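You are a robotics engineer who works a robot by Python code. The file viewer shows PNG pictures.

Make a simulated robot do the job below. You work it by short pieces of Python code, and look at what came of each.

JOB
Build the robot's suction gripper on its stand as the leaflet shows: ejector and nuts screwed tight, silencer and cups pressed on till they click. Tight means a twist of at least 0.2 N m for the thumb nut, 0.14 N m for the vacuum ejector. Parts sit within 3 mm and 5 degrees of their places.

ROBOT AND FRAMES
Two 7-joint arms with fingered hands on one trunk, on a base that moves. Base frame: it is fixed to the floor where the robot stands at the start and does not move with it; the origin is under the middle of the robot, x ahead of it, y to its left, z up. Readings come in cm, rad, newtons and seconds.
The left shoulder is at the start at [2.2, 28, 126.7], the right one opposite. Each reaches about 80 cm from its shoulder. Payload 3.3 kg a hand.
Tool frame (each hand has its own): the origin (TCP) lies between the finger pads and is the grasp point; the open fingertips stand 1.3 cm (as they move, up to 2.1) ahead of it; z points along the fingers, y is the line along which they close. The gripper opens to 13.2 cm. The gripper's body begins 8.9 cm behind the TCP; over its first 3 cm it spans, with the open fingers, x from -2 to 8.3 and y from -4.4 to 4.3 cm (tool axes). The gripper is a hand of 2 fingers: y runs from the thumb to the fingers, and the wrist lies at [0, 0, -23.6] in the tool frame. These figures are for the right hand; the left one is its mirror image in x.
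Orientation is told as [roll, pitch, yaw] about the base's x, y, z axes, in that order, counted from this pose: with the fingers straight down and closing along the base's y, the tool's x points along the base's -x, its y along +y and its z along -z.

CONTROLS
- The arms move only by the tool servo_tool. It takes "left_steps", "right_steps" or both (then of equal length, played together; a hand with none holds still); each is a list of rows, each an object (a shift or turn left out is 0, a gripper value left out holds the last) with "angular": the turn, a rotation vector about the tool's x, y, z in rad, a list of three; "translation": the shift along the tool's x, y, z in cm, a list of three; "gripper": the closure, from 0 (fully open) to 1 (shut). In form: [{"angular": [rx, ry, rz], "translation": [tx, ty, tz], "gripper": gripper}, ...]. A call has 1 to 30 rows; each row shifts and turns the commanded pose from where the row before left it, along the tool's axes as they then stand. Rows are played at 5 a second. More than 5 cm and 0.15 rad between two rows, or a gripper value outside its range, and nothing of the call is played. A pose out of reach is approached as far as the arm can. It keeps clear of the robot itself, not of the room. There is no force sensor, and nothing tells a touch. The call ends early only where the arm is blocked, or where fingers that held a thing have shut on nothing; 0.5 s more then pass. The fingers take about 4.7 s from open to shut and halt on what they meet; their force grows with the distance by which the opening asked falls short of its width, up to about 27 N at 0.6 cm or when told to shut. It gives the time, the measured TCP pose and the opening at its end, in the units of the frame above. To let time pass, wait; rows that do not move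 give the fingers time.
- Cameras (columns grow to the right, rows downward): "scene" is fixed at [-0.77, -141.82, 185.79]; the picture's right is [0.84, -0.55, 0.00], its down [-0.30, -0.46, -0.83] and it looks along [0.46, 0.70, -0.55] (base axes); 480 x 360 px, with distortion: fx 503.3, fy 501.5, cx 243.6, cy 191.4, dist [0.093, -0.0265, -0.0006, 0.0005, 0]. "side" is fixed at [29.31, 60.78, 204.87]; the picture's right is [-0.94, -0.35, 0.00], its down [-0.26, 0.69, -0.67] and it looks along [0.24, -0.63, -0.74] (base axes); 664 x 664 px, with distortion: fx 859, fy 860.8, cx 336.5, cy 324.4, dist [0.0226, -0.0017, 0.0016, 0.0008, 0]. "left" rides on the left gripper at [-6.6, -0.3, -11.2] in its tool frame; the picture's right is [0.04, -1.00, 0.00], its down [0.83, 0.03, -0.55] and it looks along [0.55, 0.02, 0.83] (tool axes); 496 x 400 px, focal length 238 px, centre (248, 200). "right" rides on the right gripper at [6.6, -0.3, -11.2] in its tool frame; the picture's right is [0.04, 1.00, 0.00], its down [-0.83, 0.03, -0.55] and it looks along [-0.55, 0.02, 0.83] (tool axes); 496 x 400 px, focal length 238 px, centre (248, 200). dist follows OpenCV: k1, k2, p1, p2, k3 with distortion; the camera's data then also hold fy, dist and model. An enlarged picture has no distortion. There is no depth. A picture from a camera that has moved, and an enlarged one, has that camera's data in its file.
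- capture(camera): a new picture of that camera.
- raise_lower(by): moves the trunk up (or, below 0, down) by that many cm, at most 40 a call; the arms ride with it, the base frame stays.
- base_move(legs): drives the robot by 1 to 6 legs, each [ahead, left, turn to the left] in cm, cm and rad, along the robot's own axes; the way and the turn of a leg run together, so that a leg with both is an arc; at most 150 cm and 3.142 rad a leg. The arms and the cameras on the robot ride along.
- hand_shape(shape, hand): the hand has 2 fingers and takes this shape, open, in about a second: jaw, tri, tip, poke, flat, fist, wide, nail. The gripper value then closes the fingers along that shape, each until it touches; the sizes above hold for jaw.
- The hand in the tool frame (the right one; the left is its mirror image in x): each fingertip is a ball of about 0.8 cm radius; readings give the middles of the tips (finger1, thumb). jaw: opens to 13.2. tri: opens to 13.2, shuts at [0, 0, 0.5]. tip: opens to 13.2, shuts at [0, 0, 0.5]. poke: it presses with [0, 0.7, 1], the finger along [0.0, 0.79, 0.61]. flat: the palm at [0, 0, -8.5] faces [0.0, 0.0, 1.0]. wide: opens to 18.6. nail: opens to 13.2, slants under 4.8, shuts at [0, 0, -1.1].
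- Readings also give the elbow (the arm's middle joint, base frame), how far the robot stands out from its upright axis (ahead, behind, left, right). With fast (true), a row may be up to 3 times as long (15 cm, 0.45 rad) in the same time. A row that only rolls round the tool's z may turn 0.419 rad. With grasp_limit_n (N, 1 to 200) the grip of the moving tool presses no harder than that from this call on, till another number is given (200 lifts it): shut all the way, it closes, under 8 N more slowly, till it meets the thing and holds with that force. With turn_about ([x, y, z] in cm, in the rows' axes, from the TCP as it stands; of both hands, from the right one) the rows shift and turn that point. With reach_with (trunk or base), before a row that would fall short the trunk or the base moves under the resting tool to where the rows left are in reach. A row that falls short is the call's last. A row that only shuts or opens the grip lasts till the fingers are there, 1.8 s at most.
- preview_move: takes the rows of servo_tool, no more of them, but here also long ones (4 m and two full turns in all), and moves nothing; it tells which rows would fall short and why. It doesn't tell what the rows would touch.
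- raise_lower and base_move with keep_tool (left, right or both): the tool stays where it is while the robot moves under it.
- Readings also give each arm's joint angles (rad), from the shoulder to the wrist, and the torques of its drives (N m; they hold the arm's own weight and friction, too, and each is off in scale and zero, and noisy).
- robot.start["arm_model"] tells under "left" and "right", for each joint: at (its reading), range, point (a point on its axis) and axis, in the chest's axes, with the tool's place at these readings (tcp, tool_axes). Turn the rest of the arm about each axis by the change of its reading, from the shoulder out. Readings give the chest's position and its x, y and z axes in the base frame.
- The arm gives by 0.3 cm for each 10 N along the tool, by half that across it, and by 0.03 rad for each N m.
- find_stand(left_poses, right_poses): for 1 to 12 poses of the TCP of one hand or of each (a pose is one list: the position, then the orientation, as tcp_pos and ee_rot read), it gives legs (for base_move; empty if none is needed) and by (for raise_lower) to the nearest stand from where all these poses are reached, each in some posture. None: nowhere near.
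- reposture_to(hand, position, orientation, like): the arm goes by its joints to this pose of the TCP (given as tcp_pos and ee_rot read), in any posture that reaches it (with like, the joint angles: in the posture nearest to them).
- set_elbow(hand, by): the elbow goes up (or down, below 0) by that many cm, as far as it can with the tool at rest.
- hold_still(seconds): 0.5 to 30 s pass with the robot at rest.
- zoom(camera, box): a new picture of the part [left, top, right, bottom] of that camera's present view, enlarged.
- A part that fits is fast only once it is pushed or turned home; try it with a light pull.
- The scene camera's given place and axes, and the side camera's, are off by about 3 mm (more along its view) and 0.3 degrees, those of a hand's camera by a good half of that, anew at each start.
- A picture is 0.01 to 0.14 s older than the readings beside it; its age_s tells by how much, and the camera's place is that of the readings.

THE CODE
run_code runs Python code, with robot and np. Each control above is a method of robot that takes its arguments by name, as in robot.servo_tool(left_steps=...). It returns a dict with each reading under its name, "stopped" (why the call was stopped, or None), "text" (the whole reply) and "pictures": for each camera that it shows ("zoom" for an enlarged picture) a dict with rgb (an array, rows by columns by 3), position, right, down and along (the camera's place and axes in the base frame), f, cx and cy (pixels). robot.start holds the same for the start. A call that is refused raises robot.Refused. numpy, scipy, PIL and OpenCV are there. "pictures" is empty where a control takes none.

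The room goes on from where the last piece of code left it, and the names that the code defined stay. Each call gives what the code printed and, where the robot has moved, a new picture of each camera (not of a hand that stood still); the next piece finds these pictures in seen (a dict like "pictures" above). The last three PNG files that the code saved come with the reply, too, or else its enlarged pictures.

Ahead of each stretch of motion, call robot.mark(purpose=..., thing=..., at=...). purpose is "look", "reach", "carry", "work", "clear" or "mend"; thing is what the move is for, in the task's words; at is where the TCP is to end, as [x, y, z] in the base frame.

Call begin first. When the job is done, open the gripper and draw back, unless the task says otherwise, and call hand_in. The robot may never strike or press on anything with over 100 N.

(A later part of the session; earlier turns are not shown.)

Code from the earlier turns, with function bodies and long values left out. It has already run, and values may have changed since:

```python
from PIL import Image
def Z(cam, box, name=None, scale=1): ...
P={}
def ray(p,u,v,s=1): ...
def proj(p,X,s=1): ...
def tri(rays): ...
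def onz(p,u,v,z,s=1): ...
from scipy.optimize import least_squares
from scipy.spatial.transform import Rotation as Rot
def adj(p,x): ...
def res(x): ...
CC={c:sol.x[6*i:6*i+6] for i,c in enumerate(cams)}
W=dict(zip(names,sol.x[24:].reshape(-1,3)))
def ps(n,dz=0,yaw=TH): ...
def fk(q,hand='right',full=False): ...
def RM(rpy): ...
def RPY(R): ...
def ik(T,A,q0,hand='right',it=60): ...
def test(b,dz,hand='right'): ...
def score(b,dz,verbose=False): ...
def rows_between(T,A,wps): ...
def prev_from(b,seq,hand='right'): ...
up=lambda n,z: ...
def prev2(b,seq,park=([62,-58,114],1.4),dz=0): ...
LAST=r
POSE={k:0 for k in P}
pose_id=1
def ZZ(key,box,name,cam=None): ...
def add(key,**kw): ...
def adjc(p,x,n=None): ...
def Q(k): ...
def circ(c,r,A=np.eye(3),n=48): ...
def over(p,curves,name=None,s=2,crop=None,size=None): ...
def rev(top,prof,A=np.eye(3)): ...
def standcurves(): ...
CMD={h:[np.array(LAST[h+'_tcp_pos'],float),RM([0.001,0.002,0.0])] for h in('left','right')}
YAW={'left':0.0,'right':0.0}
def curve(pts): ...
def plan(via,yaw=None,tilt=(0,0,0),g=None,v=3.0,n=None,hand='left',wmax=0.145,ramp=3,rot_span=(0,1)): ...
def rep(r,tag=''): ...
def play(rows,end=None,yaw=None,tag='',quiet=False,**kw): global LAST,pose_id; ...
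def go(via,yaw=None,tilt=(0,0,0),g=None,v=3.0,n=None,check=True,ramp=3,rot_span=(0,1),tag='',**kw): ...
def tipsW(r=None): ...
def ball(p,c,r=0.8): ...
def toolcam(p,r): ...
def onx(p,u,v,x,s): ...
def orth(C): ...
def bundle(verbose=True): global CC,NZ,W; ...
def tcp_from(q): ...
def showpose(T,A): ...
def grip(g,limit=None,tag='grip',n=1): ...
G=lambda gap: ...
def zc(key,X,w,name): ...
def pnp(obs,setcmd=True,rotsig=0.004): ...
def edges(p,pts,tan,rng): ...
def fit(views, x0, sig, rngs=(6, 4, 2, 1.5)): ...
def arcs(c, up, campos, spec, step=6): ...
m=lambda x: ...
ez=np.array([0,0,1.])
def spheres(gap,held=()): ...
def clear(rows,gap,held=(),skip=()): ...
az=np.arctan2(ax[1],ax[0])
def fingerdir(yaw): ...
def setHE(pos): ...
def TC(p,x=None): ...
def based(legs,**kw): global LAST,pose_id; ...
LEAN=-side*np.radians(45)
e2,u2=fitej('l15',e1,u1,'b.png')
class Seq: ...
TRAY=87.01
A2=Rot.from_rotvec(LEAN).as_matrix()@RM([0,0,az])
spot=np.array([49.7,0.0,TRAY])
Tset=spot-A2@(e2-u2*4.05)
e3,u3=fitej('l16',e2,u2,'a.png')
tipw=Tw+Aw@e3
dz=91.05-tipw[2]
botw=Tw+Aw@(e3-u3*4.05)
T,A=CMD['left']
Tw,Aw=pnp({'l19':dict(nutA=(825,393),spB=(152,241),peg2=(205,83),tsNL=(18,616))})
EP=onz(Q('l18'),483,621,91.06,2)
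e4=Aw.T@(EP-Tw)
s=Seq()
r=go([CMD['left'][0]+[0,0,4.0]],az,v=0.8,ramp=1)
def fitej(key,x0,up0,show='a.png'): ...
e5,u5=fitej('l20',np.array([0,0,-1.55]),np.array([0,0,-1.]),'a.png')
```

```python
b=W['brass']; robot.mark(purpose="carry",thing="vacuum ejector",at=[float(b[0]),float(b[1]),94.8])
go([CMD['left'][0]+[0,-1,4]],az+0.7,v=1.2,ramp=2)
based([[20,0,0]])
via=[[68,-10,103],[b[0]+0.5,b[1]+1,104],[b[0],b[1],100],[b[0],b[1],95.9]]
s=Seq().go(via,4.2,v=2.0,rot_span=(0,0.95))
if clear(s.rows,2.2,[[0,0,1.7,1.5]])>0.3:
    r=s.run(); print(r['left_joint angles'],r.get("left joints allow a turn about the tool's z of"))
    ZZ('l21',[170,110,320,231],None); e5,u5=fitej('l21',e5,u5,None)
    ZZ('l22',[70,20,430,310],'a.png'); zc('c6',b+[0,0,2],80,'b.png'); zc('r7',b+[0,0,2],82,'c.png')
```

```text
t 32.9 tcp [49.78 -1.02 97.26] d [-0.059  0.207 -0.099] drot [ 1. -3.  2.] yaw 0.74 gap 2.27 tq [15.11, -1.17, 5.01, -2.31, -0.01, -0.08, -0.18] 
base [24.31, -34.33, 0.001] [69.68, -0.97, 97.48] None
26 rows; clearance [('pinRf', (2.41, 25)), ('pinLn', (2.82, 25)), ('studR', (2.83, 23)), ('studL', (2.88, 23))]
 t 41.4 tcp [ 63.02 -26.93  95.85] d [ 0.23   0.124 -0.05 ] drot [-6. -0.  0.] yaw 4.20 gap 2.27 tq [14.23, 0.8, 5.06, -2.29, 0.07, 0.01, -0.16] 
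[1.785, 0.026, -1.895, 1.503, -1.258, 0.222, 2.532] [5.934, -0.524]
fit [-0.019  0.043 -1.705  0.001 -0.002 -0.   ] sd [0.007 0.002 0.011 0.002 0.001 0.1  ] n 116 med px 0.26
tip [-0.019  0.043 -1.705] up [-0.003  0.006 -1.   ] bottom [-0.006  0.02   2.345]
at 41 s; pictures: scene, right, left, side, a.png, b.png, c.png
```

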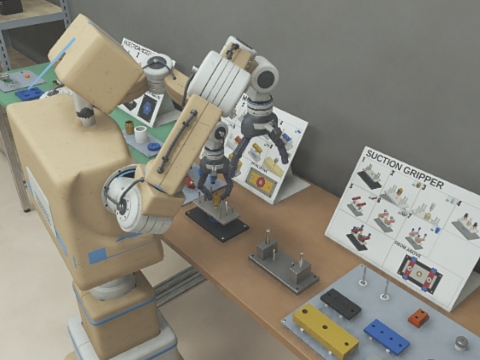

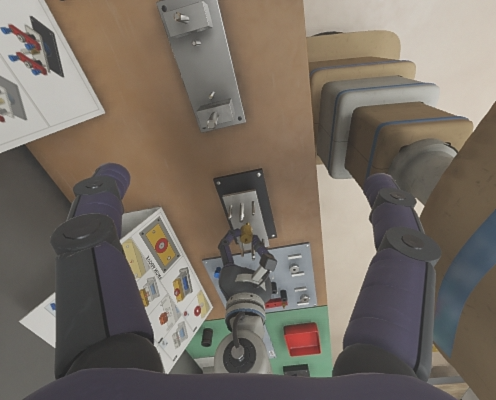

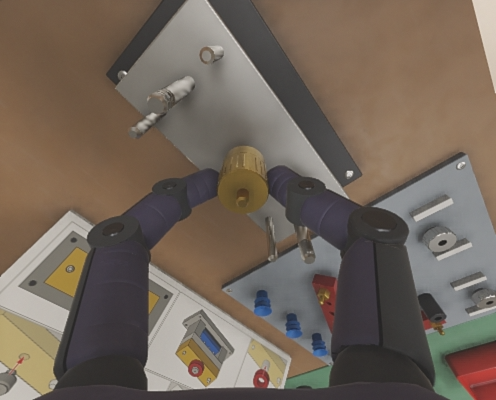

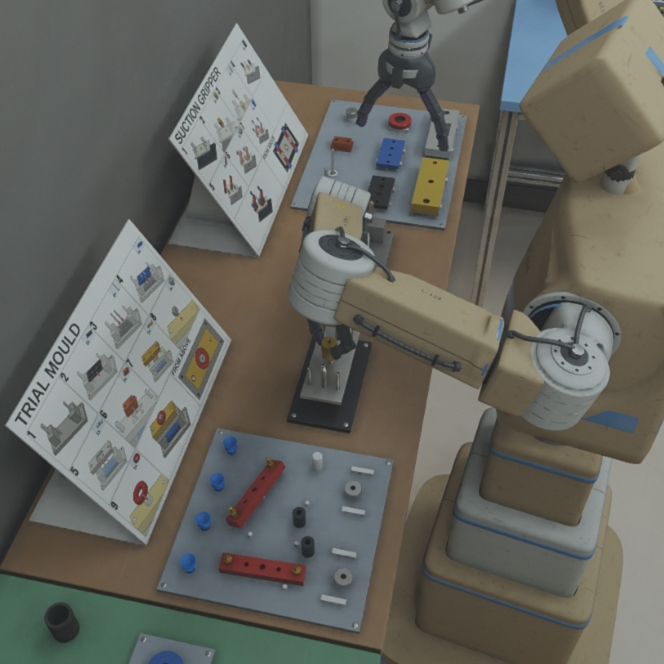

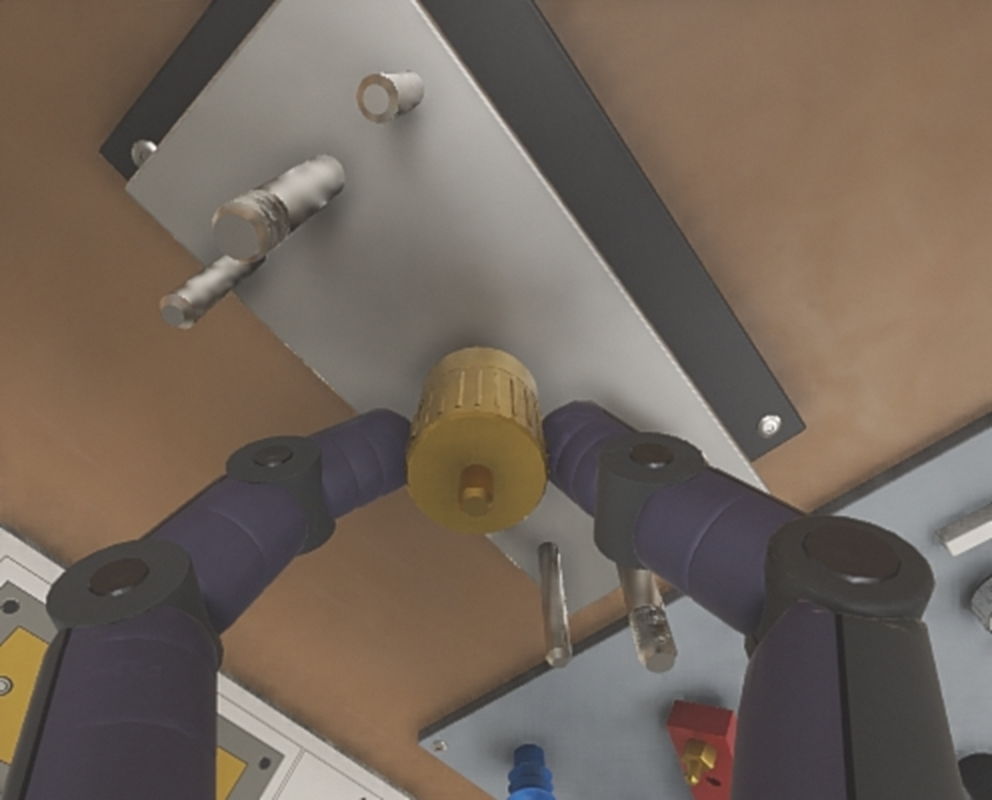

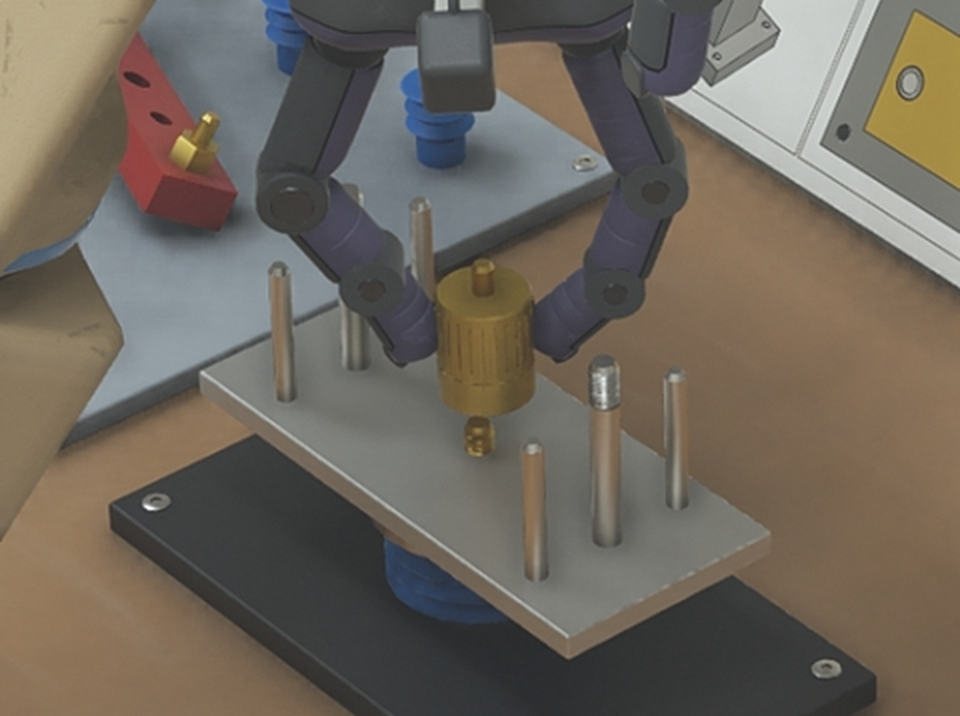

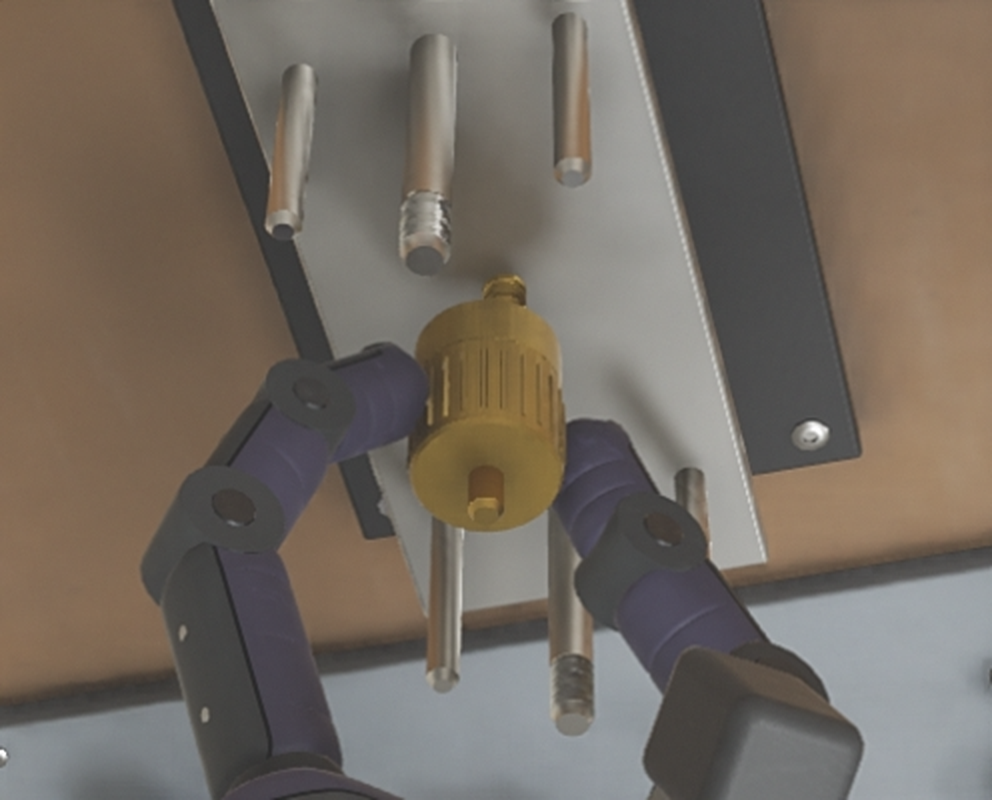

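```python
Tw,Aw=pnp({'l22':dict(pinRn=(376,98),studR=(237,234),pinRf=(174,313),pinLf=(559,661),studL=(660,660),bsLn=(770,426),tsFR=(439,746))})
pnp({'r7':dict(studR=(425,260),pinRf=(283,231),pinRn=(572,178),pinLf=(442,684),studL=(573,724),bsLn=(811,437))}); RKEY='r7'
print('tip by hand cam',Tw+Aw@e5,'up',Aw@u5,' by scene+right',tri([ray(Q('r7'),485,515,2),ray(Q('c6'),483,263,2)]))
print('brass',b,(W['studL']+W['studR'])/2)
zc('s10',b+[0,0,2],110,None); q=Q('s10'); over(q,rev(Tw+Aw@e5,[(0.2,0),(1.25,-0.9),(1.3,-4.05)])+standcurves(),'a.png',2,b+[0,0,2],(700,800))
q=Q('c6')
for uv in [(256,200),(275,240),(310,270),(340,295),(365,325),(398,366),(689,190),(668,230),(652,268),(646,295),(610,330),(575,358)]:
    o,d=ray(q,*uv,2); o=Aw.T@(o-Tw); d=Aw.T@d; print(uv,o-d*o[0]/d[0], o+d*(0.7-o[0])/d[0])
```

```text
pnp res [-0.3 -0.9  0.1  0.6  0.2  0.3  0.9 -1.3 -0.4  0.2  0.1  1.  -0.5  0.3] nz [-0.036 -0.021  0.015] [ 1.338 -0.899 -0.405]
seen tcp [ 63.092 -26.998  95.996] minus cmd [0.301 0.056 0.096] minus read [ 0.072 -0.068  0.146] rot-cmd mrad [-3.9 -2.3 -1.5]
pnp res [-0.3  0.4 -0.2  0.1  0.5 -0.8  0.8  0.2 -0.5 -0.3 -0.3  0.6] nz [ 0.072 -0.061 -0.01 ] [ 5.01  -1.459 -1.716]
tip by hand cam [ 63.116 -27.029  97.702] up [ 0.001 -0.002  1.   ]  by scene+right (array([ 63.079, -27.131,  97.763]), [np.float64(0.0036533513374803067), np.float64(0.003653351337449913)])
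brass [ 62.79  -27.054  92.663] [ 62.786 -27.053  97.493]
(256, 200) [ 0.    -5.778 -3.927] [ 0.7   -5.815 -3.473]
(275, 240) [ 0.    -5.353 -2.657] [ 0.7   -5.387 -2.195]
(310, 270) [ 0.    -4.488 -1.671] [ 0.7   -4.518 -1.205]
(340, 295) [ 0.    -3.741 -0.843] [ 0.7   -3.767 -0.372]
(365, 325) [ 0.    -3.128  0.144] [ 0.7   -3.151  0.62 ]
(398, 366) [ 0.    -2.315  1.503] [ 0.7   -2.333  1.986]
(689, 190) [ 0.     5.52  -3.734] [ 0.7    5.543 -3.278]
(668, 230) [ 0.     4.947 -2.505] [ 0.7    4.967 -2.043]
(652, 268) [ 0.     4.503 -1.323] [ 0.7    4.521 -0.854]
(646, 295) [ 0.     4.327 -0.47 ] [0.7   4.344 0.003]
(610, 330) [0.    3.348 0.607] [0.7   3.36  1.085]
(575, 358) [0.    2.395 1.466] [0.7   2.402 1.949]
at 41 s; pictures: a.png
```

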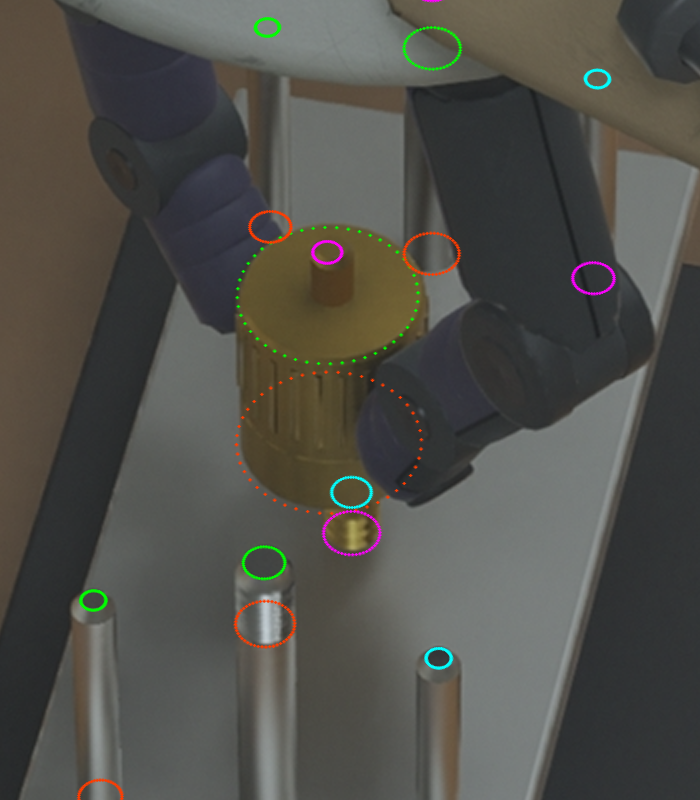

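```python
def sil_lines(c,up,campos,spec,step=0.15):
    e1=campos-c; e1=e1-up*(e1@up); D=np.linalg.norm(e1); e1/=D; e2=np.cross(up,e1); Pn=[]
    for r,z0,z1 in spec:
        ca=min(0.99,r/D); sa=np.sqrt(1-ca*ca)
        for sg in(1,-1): Pn+=[c+up*z+r*(e1*ca+sg*e2*sa) for z in np.arange(z0,z1,step)]
    return np.array(Pn).reshape(-1,3),np.tile(up,(len(Pn),1))
MOD={'ej':([(0.2,0,[(-180,174)]),(1.25,-0.9,[(-180,174)]),(1.3,-4.05,[(-70,70)])],[(1.3,-4.0,-2.9),(0.3,-0.8,-0.2)],4.05)}
def partm(kind,c,up,campos):
    a,t=arcs(c,up,campos,MOD[kind][0]); b_,u=sil_lines(c,up,campos,MOD[kind][1]); return np.vstack([a,b_]),np.vstack([t,u])
def QQ(k):
    if k[0]=='r' and ('r',POSE[k]) not in NZ:
        q=dict(P[k]); q.update({a:Q(RKEY)[a] for a in('position','right','down','along')}); return q
    return Q(k)
def mosaic(keys,curves,X,name='a.png',cm=7.0,px=420):
    ims=[]
    for k in keys:
        q=QQ(k); s=px/cm/(q['f']/((X-q['position'])@q['along'])); ims.append(over(q,curves(q) if callable(curves) else curves,None,s,X,(px,px)))
    Image.fromarray(np.hstack(ims)).save(name)
def fitW(kind,keys,c0,sig=(.2,.2,.2,.03,.03),rngs=(4,3,2,1.5),show='a.png',extra=()):
    U=lambda x:np.array([x[3],x[4],np.sqrt(1-x[3]**2-x[4]**2)])
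    views=[(q,(lambda x,q=q:partm(kind,x[:3],U(x),q['position']))) for q in map(QQ,keys)]
    x=fit(views,np.r_[c0,0,0],sig,rngs); top=x[:3]; bot=top-U(x)*MOD[kind][2]; print(kind,'top',top,'bottom',bot,'tilt deg',np.degrees(x[3:]))
    if show: mosaic(keys,lambda q:[partm(kind,top,U(x),q['position'])[0][::2]]+list(extra),(top+bot)/2,show)
    return top,bot
SP=lambda:np.array([W[n] for n in('studL','studR','pinLn','pinLf','pinRn','pinRf')])
top,bot=fitW('ej',['l21','c6','r7','s10'],np.array([63.08,-27.08,97.75]),extra=[SP()])
print('in tool',Aw.T@(top-Tw),Aw.T@(bot-Tw))
```

```text
fit [ 63.078 -27.077  97.764  -0.003  -0.007] sd [0.002 0.002 0.002 0.001 0.001] n 659 med px 0.44
ej top [ 63.078 -27.077  97.764] bottom [ 63.089 -27.049  93.714] tilt deg [-0.145 -0.403]
in tool [-0.079  0.034 -1.767] [-0.04   0.013  2.283]
at 41 s; pictures: a.png
```

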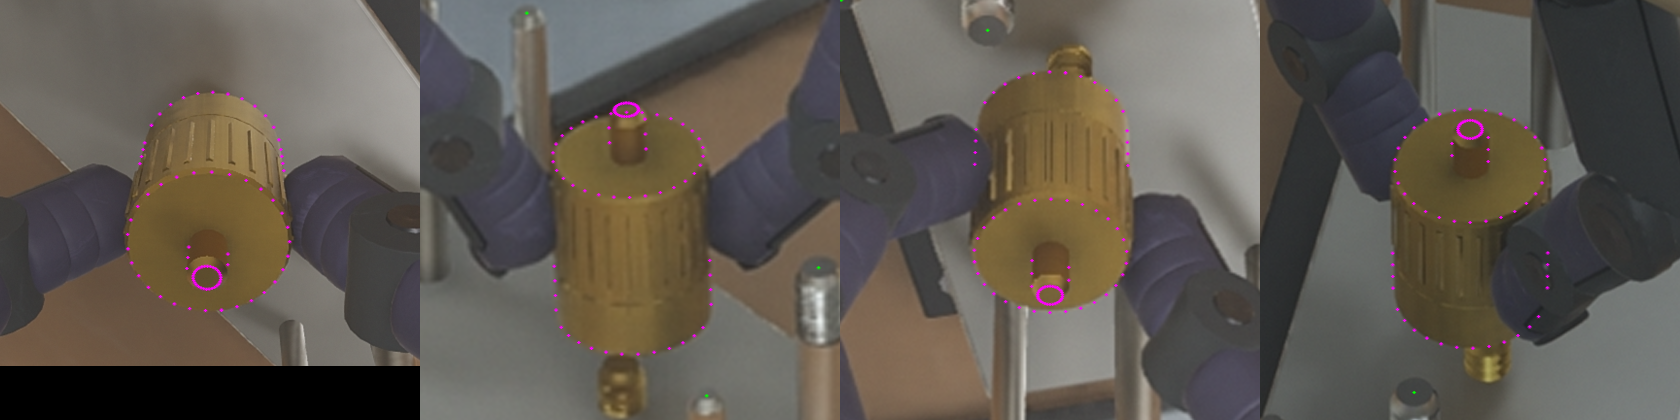

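```python
KN=[100]
def look(kind,guess,cams='crs',show='a.png',**kw):
    keys=[]
    for c_ in cams:
        KN[0]+=1; k=c_+str(KN[0]); zc(k,np.array(guess)-[0,0,1.5],{'c':80,'r':82,'s':110}[c_],None); keys.append(k)
    look.keys=keys
    return fitW(kind,keys,np.array(guess,float),show=show,extra=[SP()],**kw)
def shift(d,v=0.5,ramp=1,**kw): return go([CMD['left'][0]+np.array(d,float)],YAW['left'],Rot.from_matrix(CMD['left'][1]@RM([0,0,YAW['left']]).T).as_rotvec(),v=v,ramp=ramp,check=False,**kw)
BR=np.array([62.788,-27.054,92.66])
d=BR+[0,0,0.12]-bot; go([CMD['left'][0]+d],4.2,v=0.5,ramp=1)
top,bot=look('ej',top+d)
```

```text
t 42.2 tcp [ 62.64 -26.93  94.89] d [-0.151  0.073 -0.173] drot [ 7.  5. -2.] yaw 4.20 gap 2.27 tq [14.16, 0.92, 5.16, -1.48, 0.12, -0.13, -0.1] 
fit [ 62.731 -27.177  96.744   0.003  -0.02 ] sd [0.002 0.003 0.002 0.001 0.002] n 480 med px 0.27
ej top [ 62.731 -27.177  96.744] bottom [ 62.72  -27.097  92.695] tilt deg [ 0.151 -1.131]
at 42 s; pictures: scene, left, side, a.png
```

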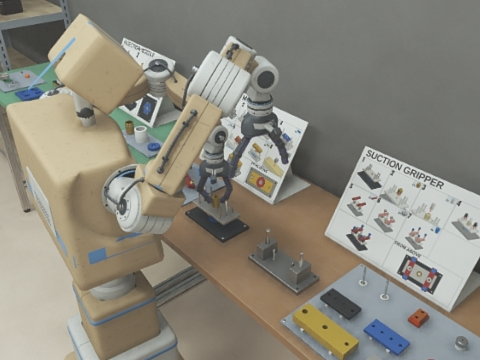

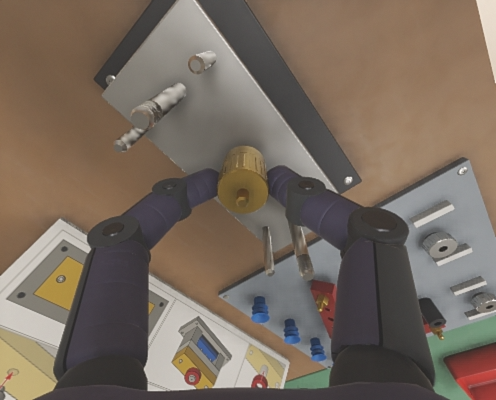

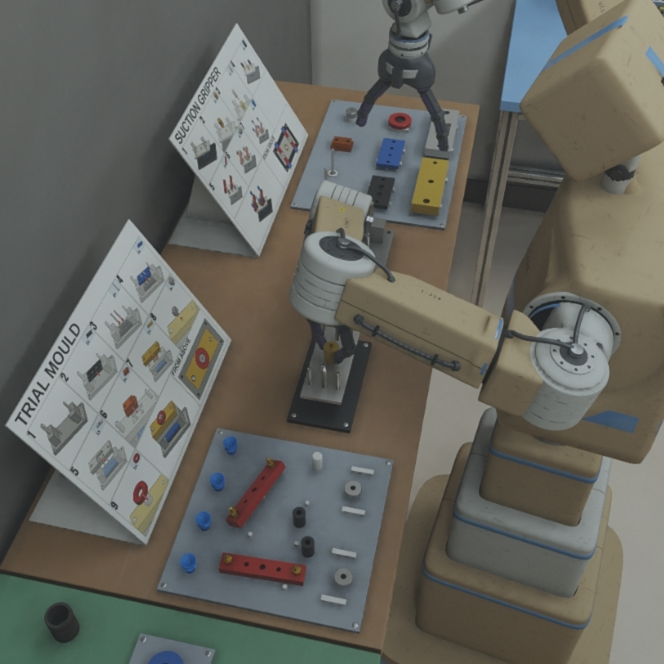

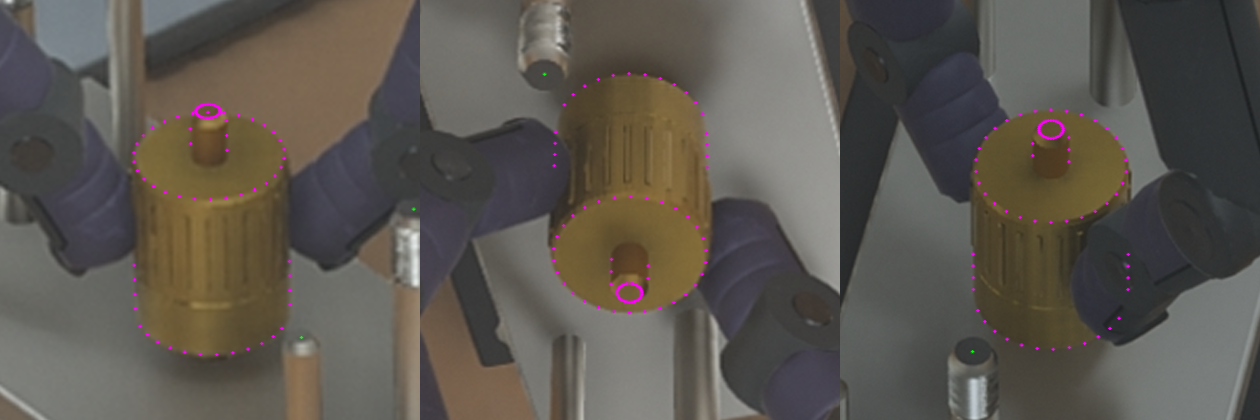

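```python
d=np.array([0.04,0.06,-0.45]); shift(d,v=0.17)
top,bot=look('ej',top+d*0.8)
ZZ('l23',[170,110,320,231],None); e6,u6=fitej('l23',e5,u5,None)
```

```text
t 43.2 tcp [ 62.71 -27.01  94.41] d [-0.121 -0.067 -0.203] drot [6. 2. 0.] yaw 4.20 gap 2.26 tq [13.18, 0.3, 5.63, -0.83, 0.23, 0.31, -0.1] 
fit [ 62.787 -27.05   96.294   0.001   0.001] sd [0.002 0.003 0.002 0.001 0.002] n 495 med px 0.25
ej top [ 62.787 -27.05   96.294] bottom [ 62.783 -27.053  92.244] tilt deg [0.053 0.032]
fit [ 0.03   0.042 -1.702 -0.011 -0.016 -0.   ] sd [0.008 0.002 0.012 0.002 0.001 0.1  ] n 113 med px 0.27
tip [ 0.03   0.042 -1.702] up [ 0.012 -0.005 -1.   ] bottom [-0.02   0.064  2.348]
at 43 s; pictures: scene, left, side, a.png
```

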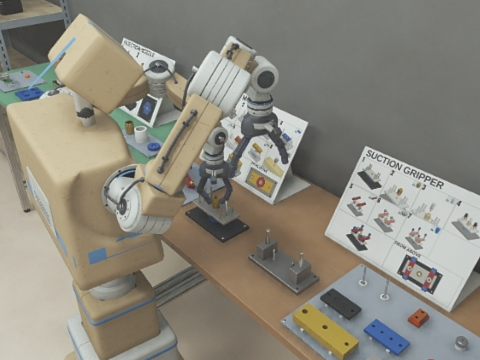

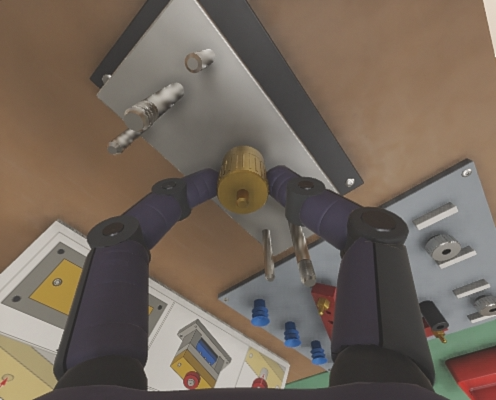

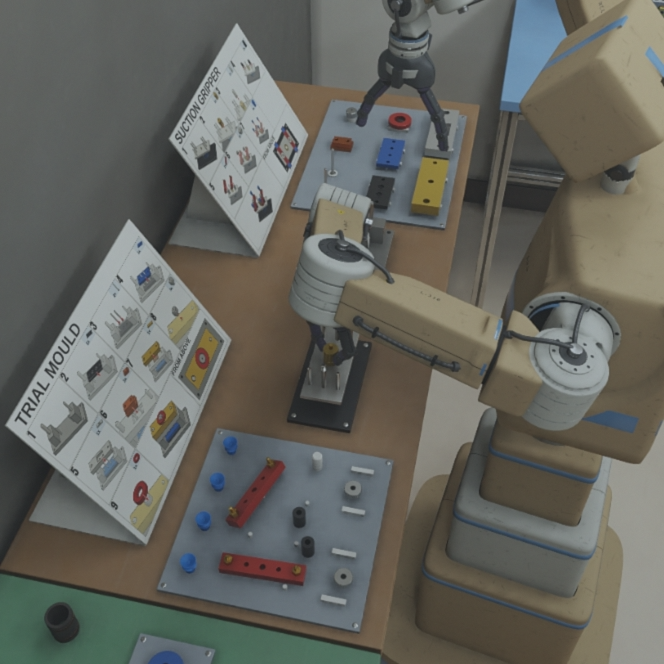

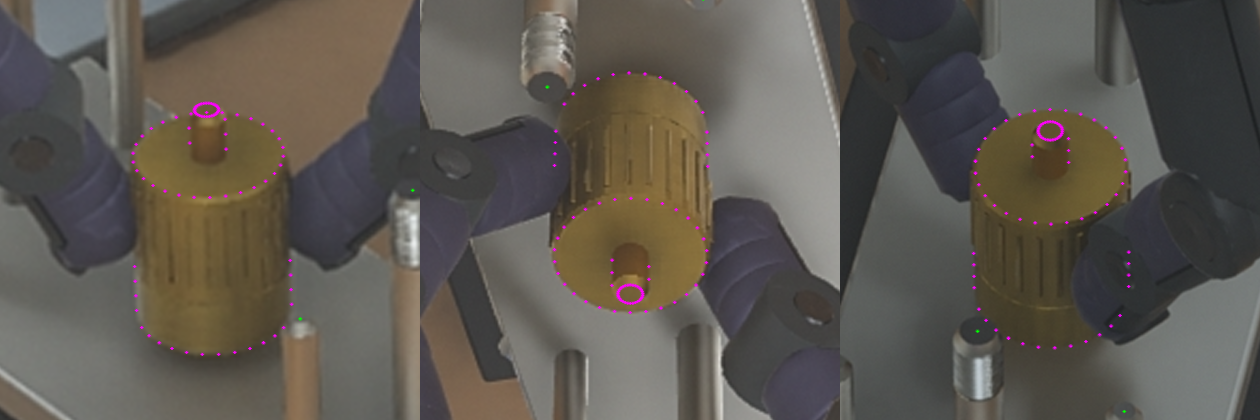

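```python
robot.mark(purpose="work",thing="vacuum ejector",at=[float(BR[0]),float(BR[1]),94.1])
r=Seq().roll(1.05,0.25).run(check=False); print(r['left_fingertips'],r['left_joint angles'])
top,bot=look('ej',top-[0,0,0.08])
ZZ('l24',[170,110,320,231],None); e6,u6=fitej('l24',e6,u6,'b.png')
```

```text
t 46.4 tcp [ 62.81 -26.97  94.48] d [-0.021 -0.027 -0.133] drot [ 7.  4. -1.] yaw 1.05 gap 2.23 tq [14.34, 1.07, 3.53, -2.36, -0.36, 0.38, -0.12] 
[[-0.01, 1.81, 0.44], [0.0, -1.95, 0.41]] [1.955, -0.082, -2.231, 1.571, -0.885, 0.372, -0.44]
fit [ 62.772 -27.047  96.241  -0.002   0.   ] sd [0.002 0.003 0.002 0.001 0.002] n 484 med px 0.27
ej top [ 62.772 -27.047  96.241] bottom [ 62.781 -27.049  92.191] tilt deg [-0.126  0.019]
fit [ 0.074 -0.022 -1.66   0.014  0.009  0.   ] sd [0.007 0.002 0.011 0.002 0.001 0.1  ] n 119 med px 0.33
tip [ 0.074 -0.022 -1.66 ] up [ 0.004  0.008 -1.   ] bottom [ 0.059 -0.057  2.39 ]
at 46 s; pictures: scene, left, side, a.png, b.png
```

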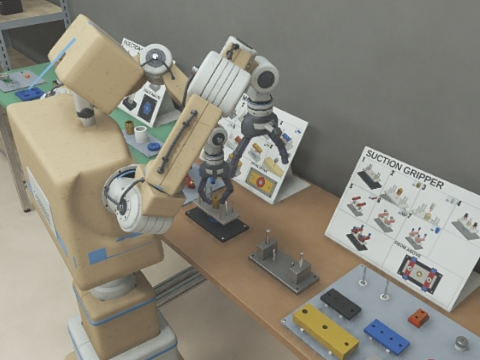

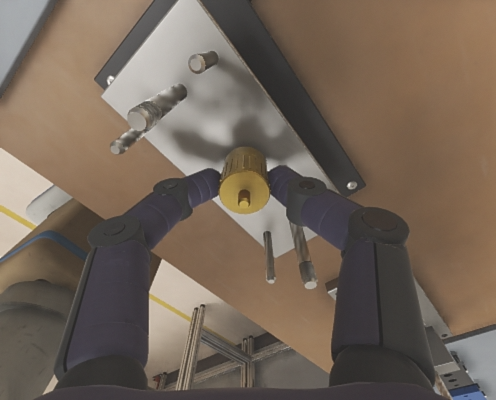

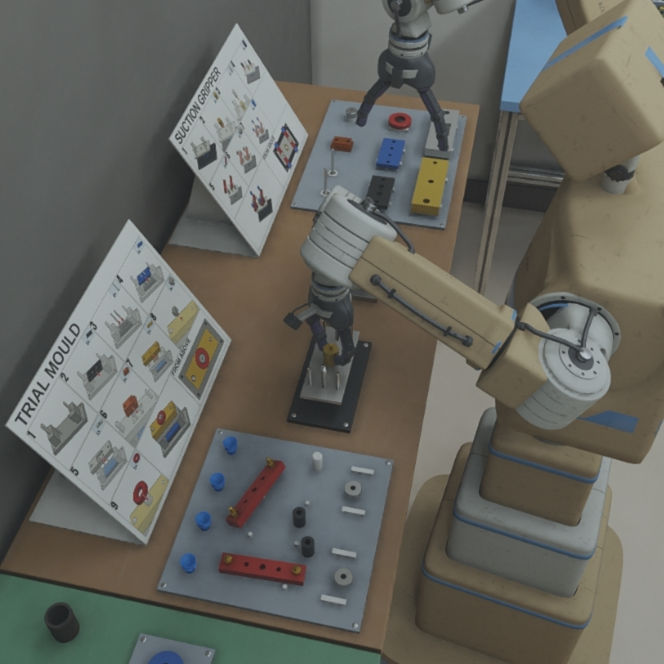

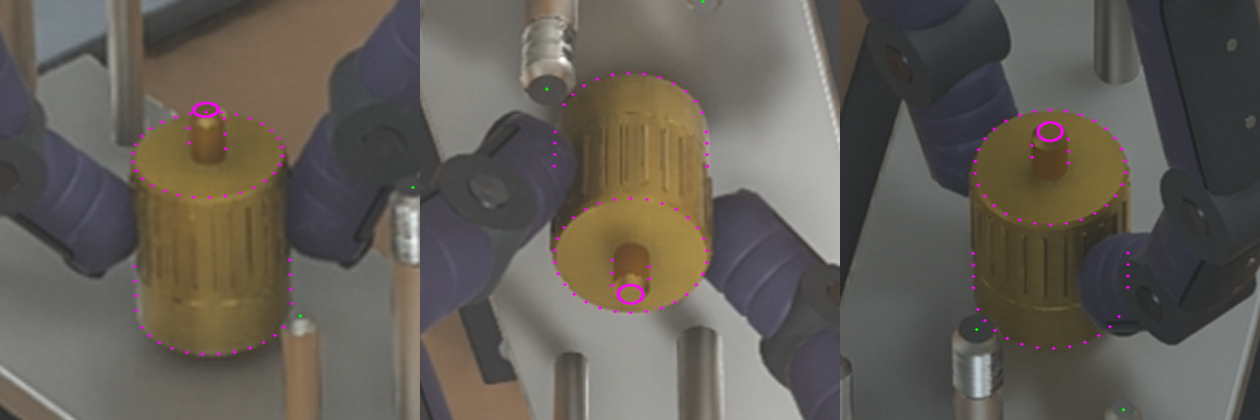

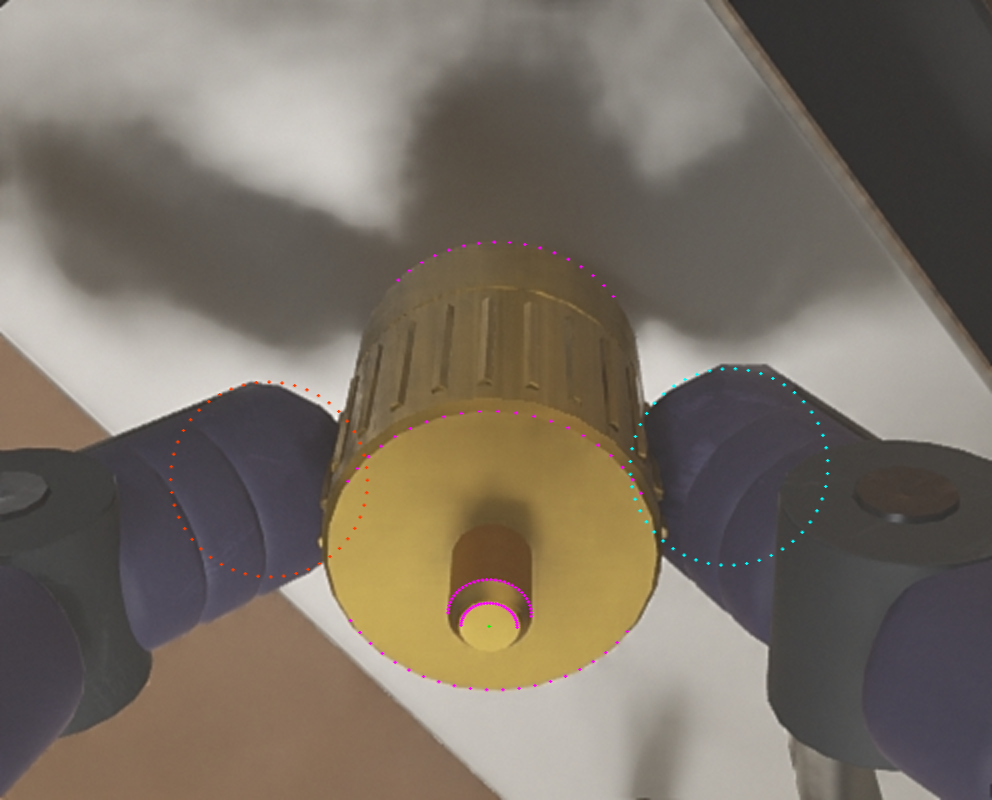

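```python
T,A=CMD['left']; T1=T+A@[0.05,-0.05,0]
YH,YL=4.3,-1.35
s=Seq().go([T1],0.92,ramp=1).roll(YL,0.4); r=s.run(check=False); print(r['left_joint angles'])
top,bot=look('ej',top-[0,0,0.04],show=None)
def rewind(Tg,gap,lift,yh=YH):
    s=Seq().grip(G(gap)); y=YAW['left']
    if lift: s.go([s.T+[0,0,lift]],y+0.28,v=0.9,ramp=1).roll(yh-0.28,0.41).go([Tg],yh,v=0.9,ramp=1)
    else: s.roll(yh-0.14,0.41).go([Tg],yh,v=0.9,ramp=1)
    return s
s=rewind(T1,3.3,1.6); clear(s.rows[1:],3.3); r=s.run(check=False)
ZZ('l25',[170,110,320,231],None); e6,u6=fitej('l25',np.array([0,0,-1.6]),-ez,'b.png')
top,bot=look('ej',top)
```

```text
t 48.3 tcp [ 62.76 -26.96  94.33] d [-0.09   0.052 -0.283] drot [6. 4. 1.] yaw -1.35 gap 2.18 tq [14.3, 2.45, 3.71, -3.99, 0.41, -0.29, -0.14] 
[2.025, -0.136, -2.354, 1.59, -0.724, 0.426, -2.763]
fit [ 62.788 -27.054  96.185   0.002  -0.001] sd [0.002 0.003 0.002 0.001 0.002] n 495 med px 0.28
ej top [ 62.788 -27.054  96.185] bottom [ 62.781 -27.05   92.135] tilt deg [ 0.096 -0.059]
18 rows; clearance [('studL', (0.3, 5)), ('studR', (0.36, 13)), ('pinLf', (1.49, 4)), ('pinLn', (1.54, 6))]
 t 53.3 tcp [ 62.79 -27.21  94.34] d [-0.06  -0.198 -0.273] drot [2. 4. 1.] yaw 4.30 gap 3.14 tq [13.77, -0.27, 5.29, -1.75, -0.03, -0.04, -0.07] 
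fit [-0.279 -0.114 -1.987 -0.002  0.07  -0.   ] sd [0.009 0.002 0.013 0.004 0.001 0.1  ] n 96 med px 0.31
tip [-0.279 -0.114 -1.987] up [-0.07  -0.002 -0.998] bottom [ 0.006 -0.106  2.052]
fit [ 62.782 -27.053  96.188   0.001  -0.003] sd [0.002 0.003 0.002 0.001 0.002] n 495 med px 0.26
ej top [ 62.782 -27.053  96.188] bottom [ 62.777 -27.04   92.138] tilt deg [ 0.062 -0.174]
at 53 s; pictures: scene, left, side, b.png, a.png
```

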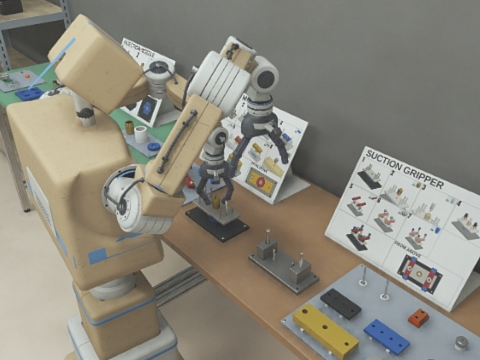

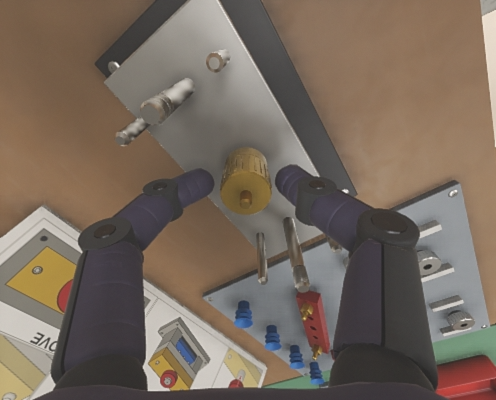

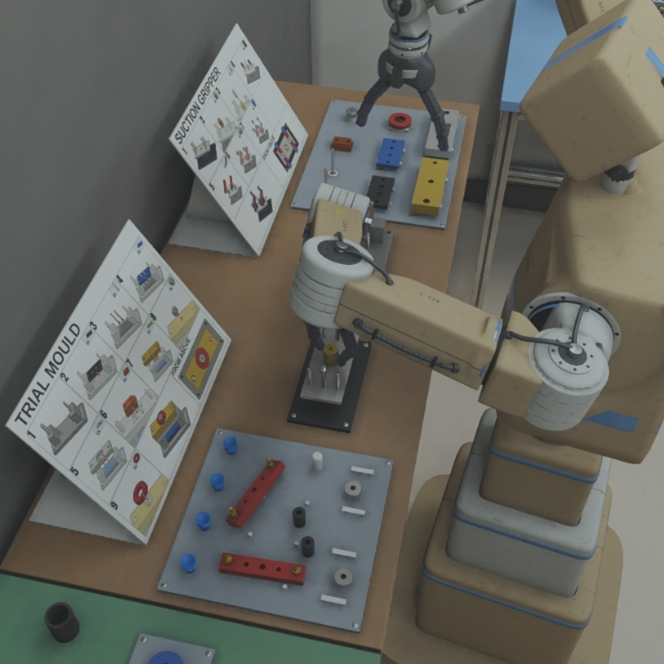

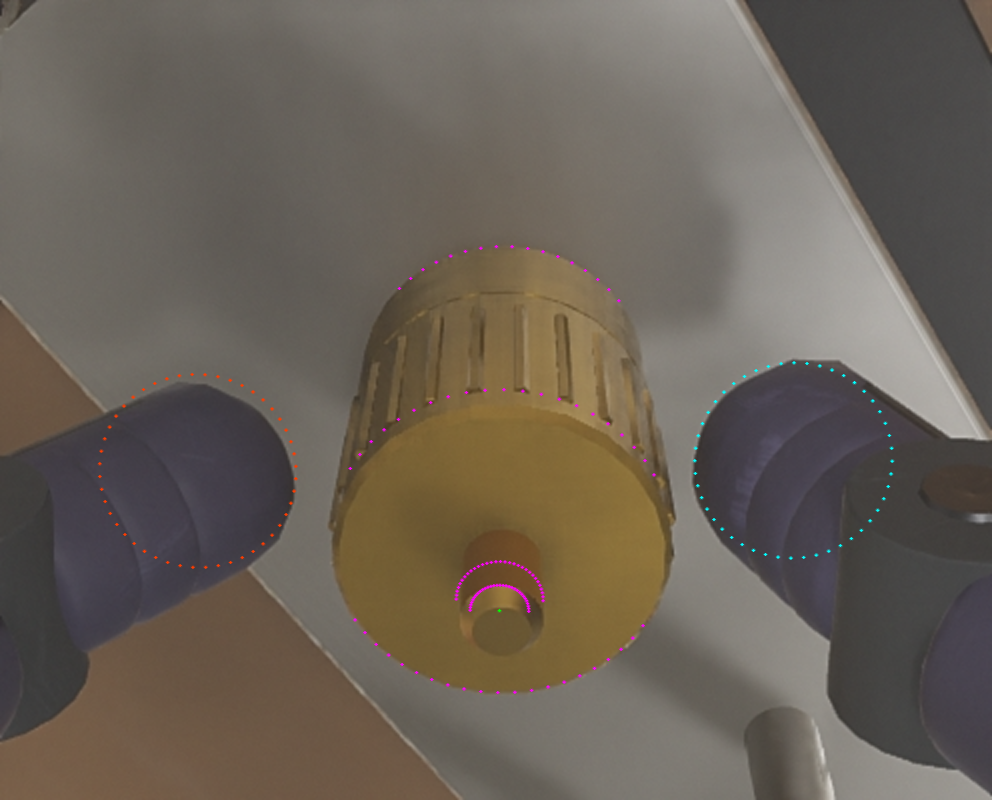

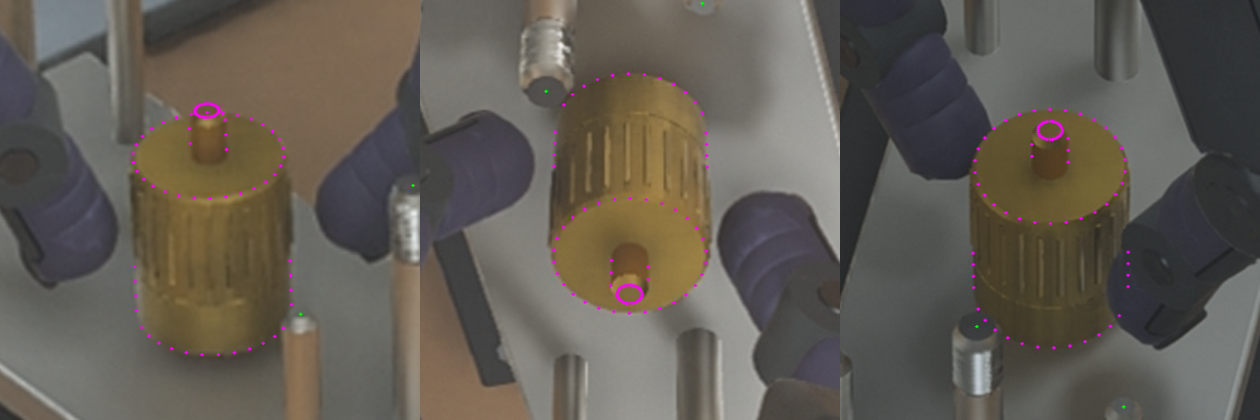

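```python
SCEN=(W['studL']+W['studR'])/2; sy=(W['studL']-W['studR']); sy[2]=0; sy/=np.linalg.norm(sy); sx=np.cross(sy,ez); PLZ=91.76
print('TH',np.arctan2(sx[1],sx[0]),[np.round([(W[n]-SCEN)@sx,(W[n]-SCEN)@sy,W[n][2]],2) for n in('plRn','plLf','plLn','plRf','pinLn','pinLf','pinRn','pinRf','studL')])
def camW(p,T,A):
    h=TC(p); q=dict(p); q['position']=T+A@h['position']
    for k in('right','down','along'): q[k]=A@h[k]
    return q
HIDE=set()
def standm(campos):
    Pn=[];Tn=[]
    for n in('studL','studR','pinLn','pinLf','pinRn','pinRf'):
        if n in HIDE: continue
        r,rt,h=(0.4,0.28,5.7) if n[0]=='s' else (0.3,0.18,4.3)
        for a,t in (arcs(W[n],ez,campos,[(rt,0,[(-180,170)])],20),sil_lines(W[n],ez,campos,[(r,-h+0.1,-0.3)],0.25)): Pn.append(a);Tn.append(t)
    c=np.array([SCEN[0],SCEN[1],PLZ-0.03])
    for sg in(1,-1):
        a=np.array([c+sg*3.46*sx+t*sy for t in np.arange(-7.6,7.7,0.4)]); Pn.append(a);Tn.append(np.tile(sy,(len(a),1)))
        a=np.array([c+sg*7.99*sy+t*sx for t in np.arange(-3.2,3.3,0.4)]); Pn.append(a);Tn.append(np.tile(sx,(len(a),1)))
    return np.vstack(Pn),np.vstack(Tn)
def visible(pts,campos,S):
    d=pts-campos; L=np.linalg.norm(d,axis=1); d=d/L[:,None]; v=S[:,:3]-campos; t=d@v.T
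    dist2=(v**2).sum(1)[None]-t**2
    return ~((dist2<(S[:,3]+0.25)[None]**2)&(t<L[:,None])&(t>0)).any(1)
def autopnp(model=standm,held=(),show=None,setcmd=True,rngs=(7,5,3,2,1.5),init=None):
    KN[0]+=1; k='l'+str(KN[0]); ZZ(k,[40,0,456,335],None); p=P[k]; T0,A0=init or CMD['left']
    q0=camW(p,T0,A0); pts,tan=model(q0['position']); S=spheres(max(0,LAST['left_finger_gap']),held); S[:,:3]=T0+S[:,:3]@A0.T
    ok=visible(pts,q0['position'],S)&((pts-q0['position'])@q0['along']>2); pts,tan=pts[ok],tan[ok]
    def m(x):
        A=Rot.from_rotvec(x[3:]).as_matrix()@A0; return (pts-(T0+x[:3]))@A,tan@A
    x=fit([(TC(p),m)],np.zeros(6),[.2,.2,.2,.01,.01,.01],rngs)
    T,A=T0+x[:3],Rot.from_rotvec(x[3:]).as_matrix()@A0; showpose(T,A)
    q=camW(p,T,A); f=lambda n:np.concatenate([adjc(p,CC['l'],n)[a]-q[a] for a in('position','right','down','along')]); NZ[('l',pose_id)]=least_squares(f,np.zeros(6)).x
    if show: over(q,[pts],show)
    if setcmd: CMD['left']=[T,A]
    autopnp.key=k; return T,A
Tw,Aw=autopnp(held=[[0,0,z,1.4] for z in(-.5,.5,1.5)],show='a.png'); print('ej in tool',Aw.T@(top-Tw))
```

```text
TH 0.14430950870095463 [array([-3.42, -7.95, 91.75]), array([ 3.45,  7.96, 91.74]), array([-3.44,  7.93, 91.78]), array([ 3.45, -7.92, 91.77]), array([-2.4 ,  5.39, 96.09]), array([ 2.39,  5.39, 96.07]), array([-2.39, -5.41, 96.08]), array([ 2.4 , -5.39, 96.08]), array([-0.  ,  5.39, 97.49])]
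fit [ 0.003 -0.175 -0.16   0.005  0.002  0.001] sd [0.003 0.002 0.006 0.001 0.001 0.   ] n 339 med px 0.28
seen tcp [ 62.852 -27.186  94.452] minus cmd [ 0.003 -0.175 -0.16 ] minus read [0.062 0.024 0.112] rot-cmd mrad [4.5 2.  0.7]
ej in tool [ 0.1   -0.124 -1.735]
at 53 s; pictures: a.png
```

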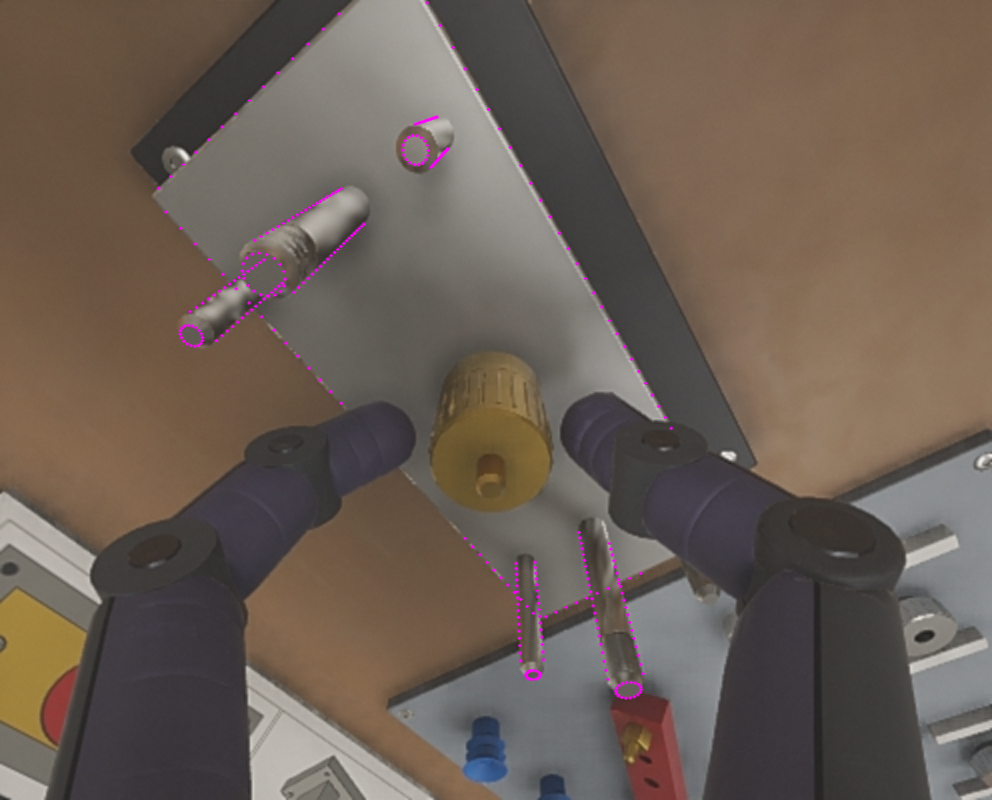

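```python
EJH=[[0,0,z,1.4] for z in(-.5,.5,1.5)]
Tg=np.array([BR[0],BR[1],94.8])
def stroke(Tg,force=5,y1=YL,w=0.4):
    s=Seq().go([Tg],ramp=1).grip(1)
    y=YAW['left']; s.go([Tg-[0,0,0.05]],y-0.14,ramp=1).roll(y1,w)
    return s.run('stroke',check=False,grasp_limit_n=force)
for i in range(2):
    r=stroke(Tg); print(r['left_fingertips'])
    top,bot=look('ej',top-[0,0,0.11],show='a.png')
    s=rewind(Tg,3.3,1.5); r=s.run('rewind',check=False)
    Tw,Aw=autopnp(held=EJH)
    assert np.linalg.norm(Tw-Tg)<0.35
```

```text
stroke t 57.7 tcp [ 62.71 -26.92  94.67] d [-0.078  0.134 -0.08 ] drot [ 4. -1. -1.] yaw -1.35 gap 1.96 tq [14.61, 1.84, 2.51, -2.45, -0.66, 0.3, -0.13] 
[[-0.05, 1.91, 0.64], [0.03, -1.9, 0.5]]
fit [ 62.785 -27.038  96.087   0.001  -0.003] sd [0.002 0.003 0.002 0.001 0.002] n 491 med px 0.27
ej top [ 62.785 -27.038  96.087] bottom [ 62.781 -27.026  92.037] tilt deg [ 0.064 -0.168]
rewind t 62.5 tcp [ 62.64 -27.    94.84] d [-0.148  0.054  0.04 ] drot [1. 2. 6.] yaw 4.30 gap 3.12 tq [14.42, 0.86, 5.29, -1.28, 0.07, -0.14, -0.12] 
fit [-0.123  0.077  0.065  0.004  0.001 -0.001] sd [0.003 0.002 0.007 0.001 0.001 0.001] n 342 med px 0.29
seen tcp [ 62.665 -26.977  94.865] minus cmd [-0.123  0.077  0.065] minus read [0.025 0.023 0.025] rot-cmd mrad [ 4.3  0.7 -0.6]
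stroke t 67.0 tcp [ 62.72 -27.01  94.53] d [-0.068  0.044 -0.22 ] drot [-8. -1. -5.] yaw -1.35 gap 2.12 tq [14.59, 2.33, 4.02, -3.46, 0.05, -0.42, -0.1] 
[[-0.04, 1.88, 0.43], [0.03, -1.9, 0.45]]
fit [ 62.799 -27.056  95.956   0.003  -0.004] sd [0.002 0.003 0.002 0.001 0.002] n 486 med px 0.28
ej top [ 62.799 -27.056  95.956] bottom [ 62.787 -27.041  91.906] tilt deg [ 0.167 -0.211]
rewind t 71.9 tcp [ 62.75 -26.95  94.72] d [-0.038  0.104 -0.08 ] drot [-5. -4.  4.] yaw 4.30 gap 3.06 tq [13.88, 0.65, 5.19, -1.34, 0.18, -0.13, -0.17] 
fit [ 0.009 -0.007 -0.006 -0.002 -0.004  0.004] sd [0.003 0.002 0.007 0.001 0.001 0.   ] n 340 med px 0.24
seen tcp [ 62.797 -27.061  94.794] minus cmd [ 0.009 -0.007 -0.006] minus read [ 0.047 -0.111  0.074] rot-cmd mrad [-1.8 -4.4  4.3]
at 72 s; pictures: scene, left, side, a.png
```

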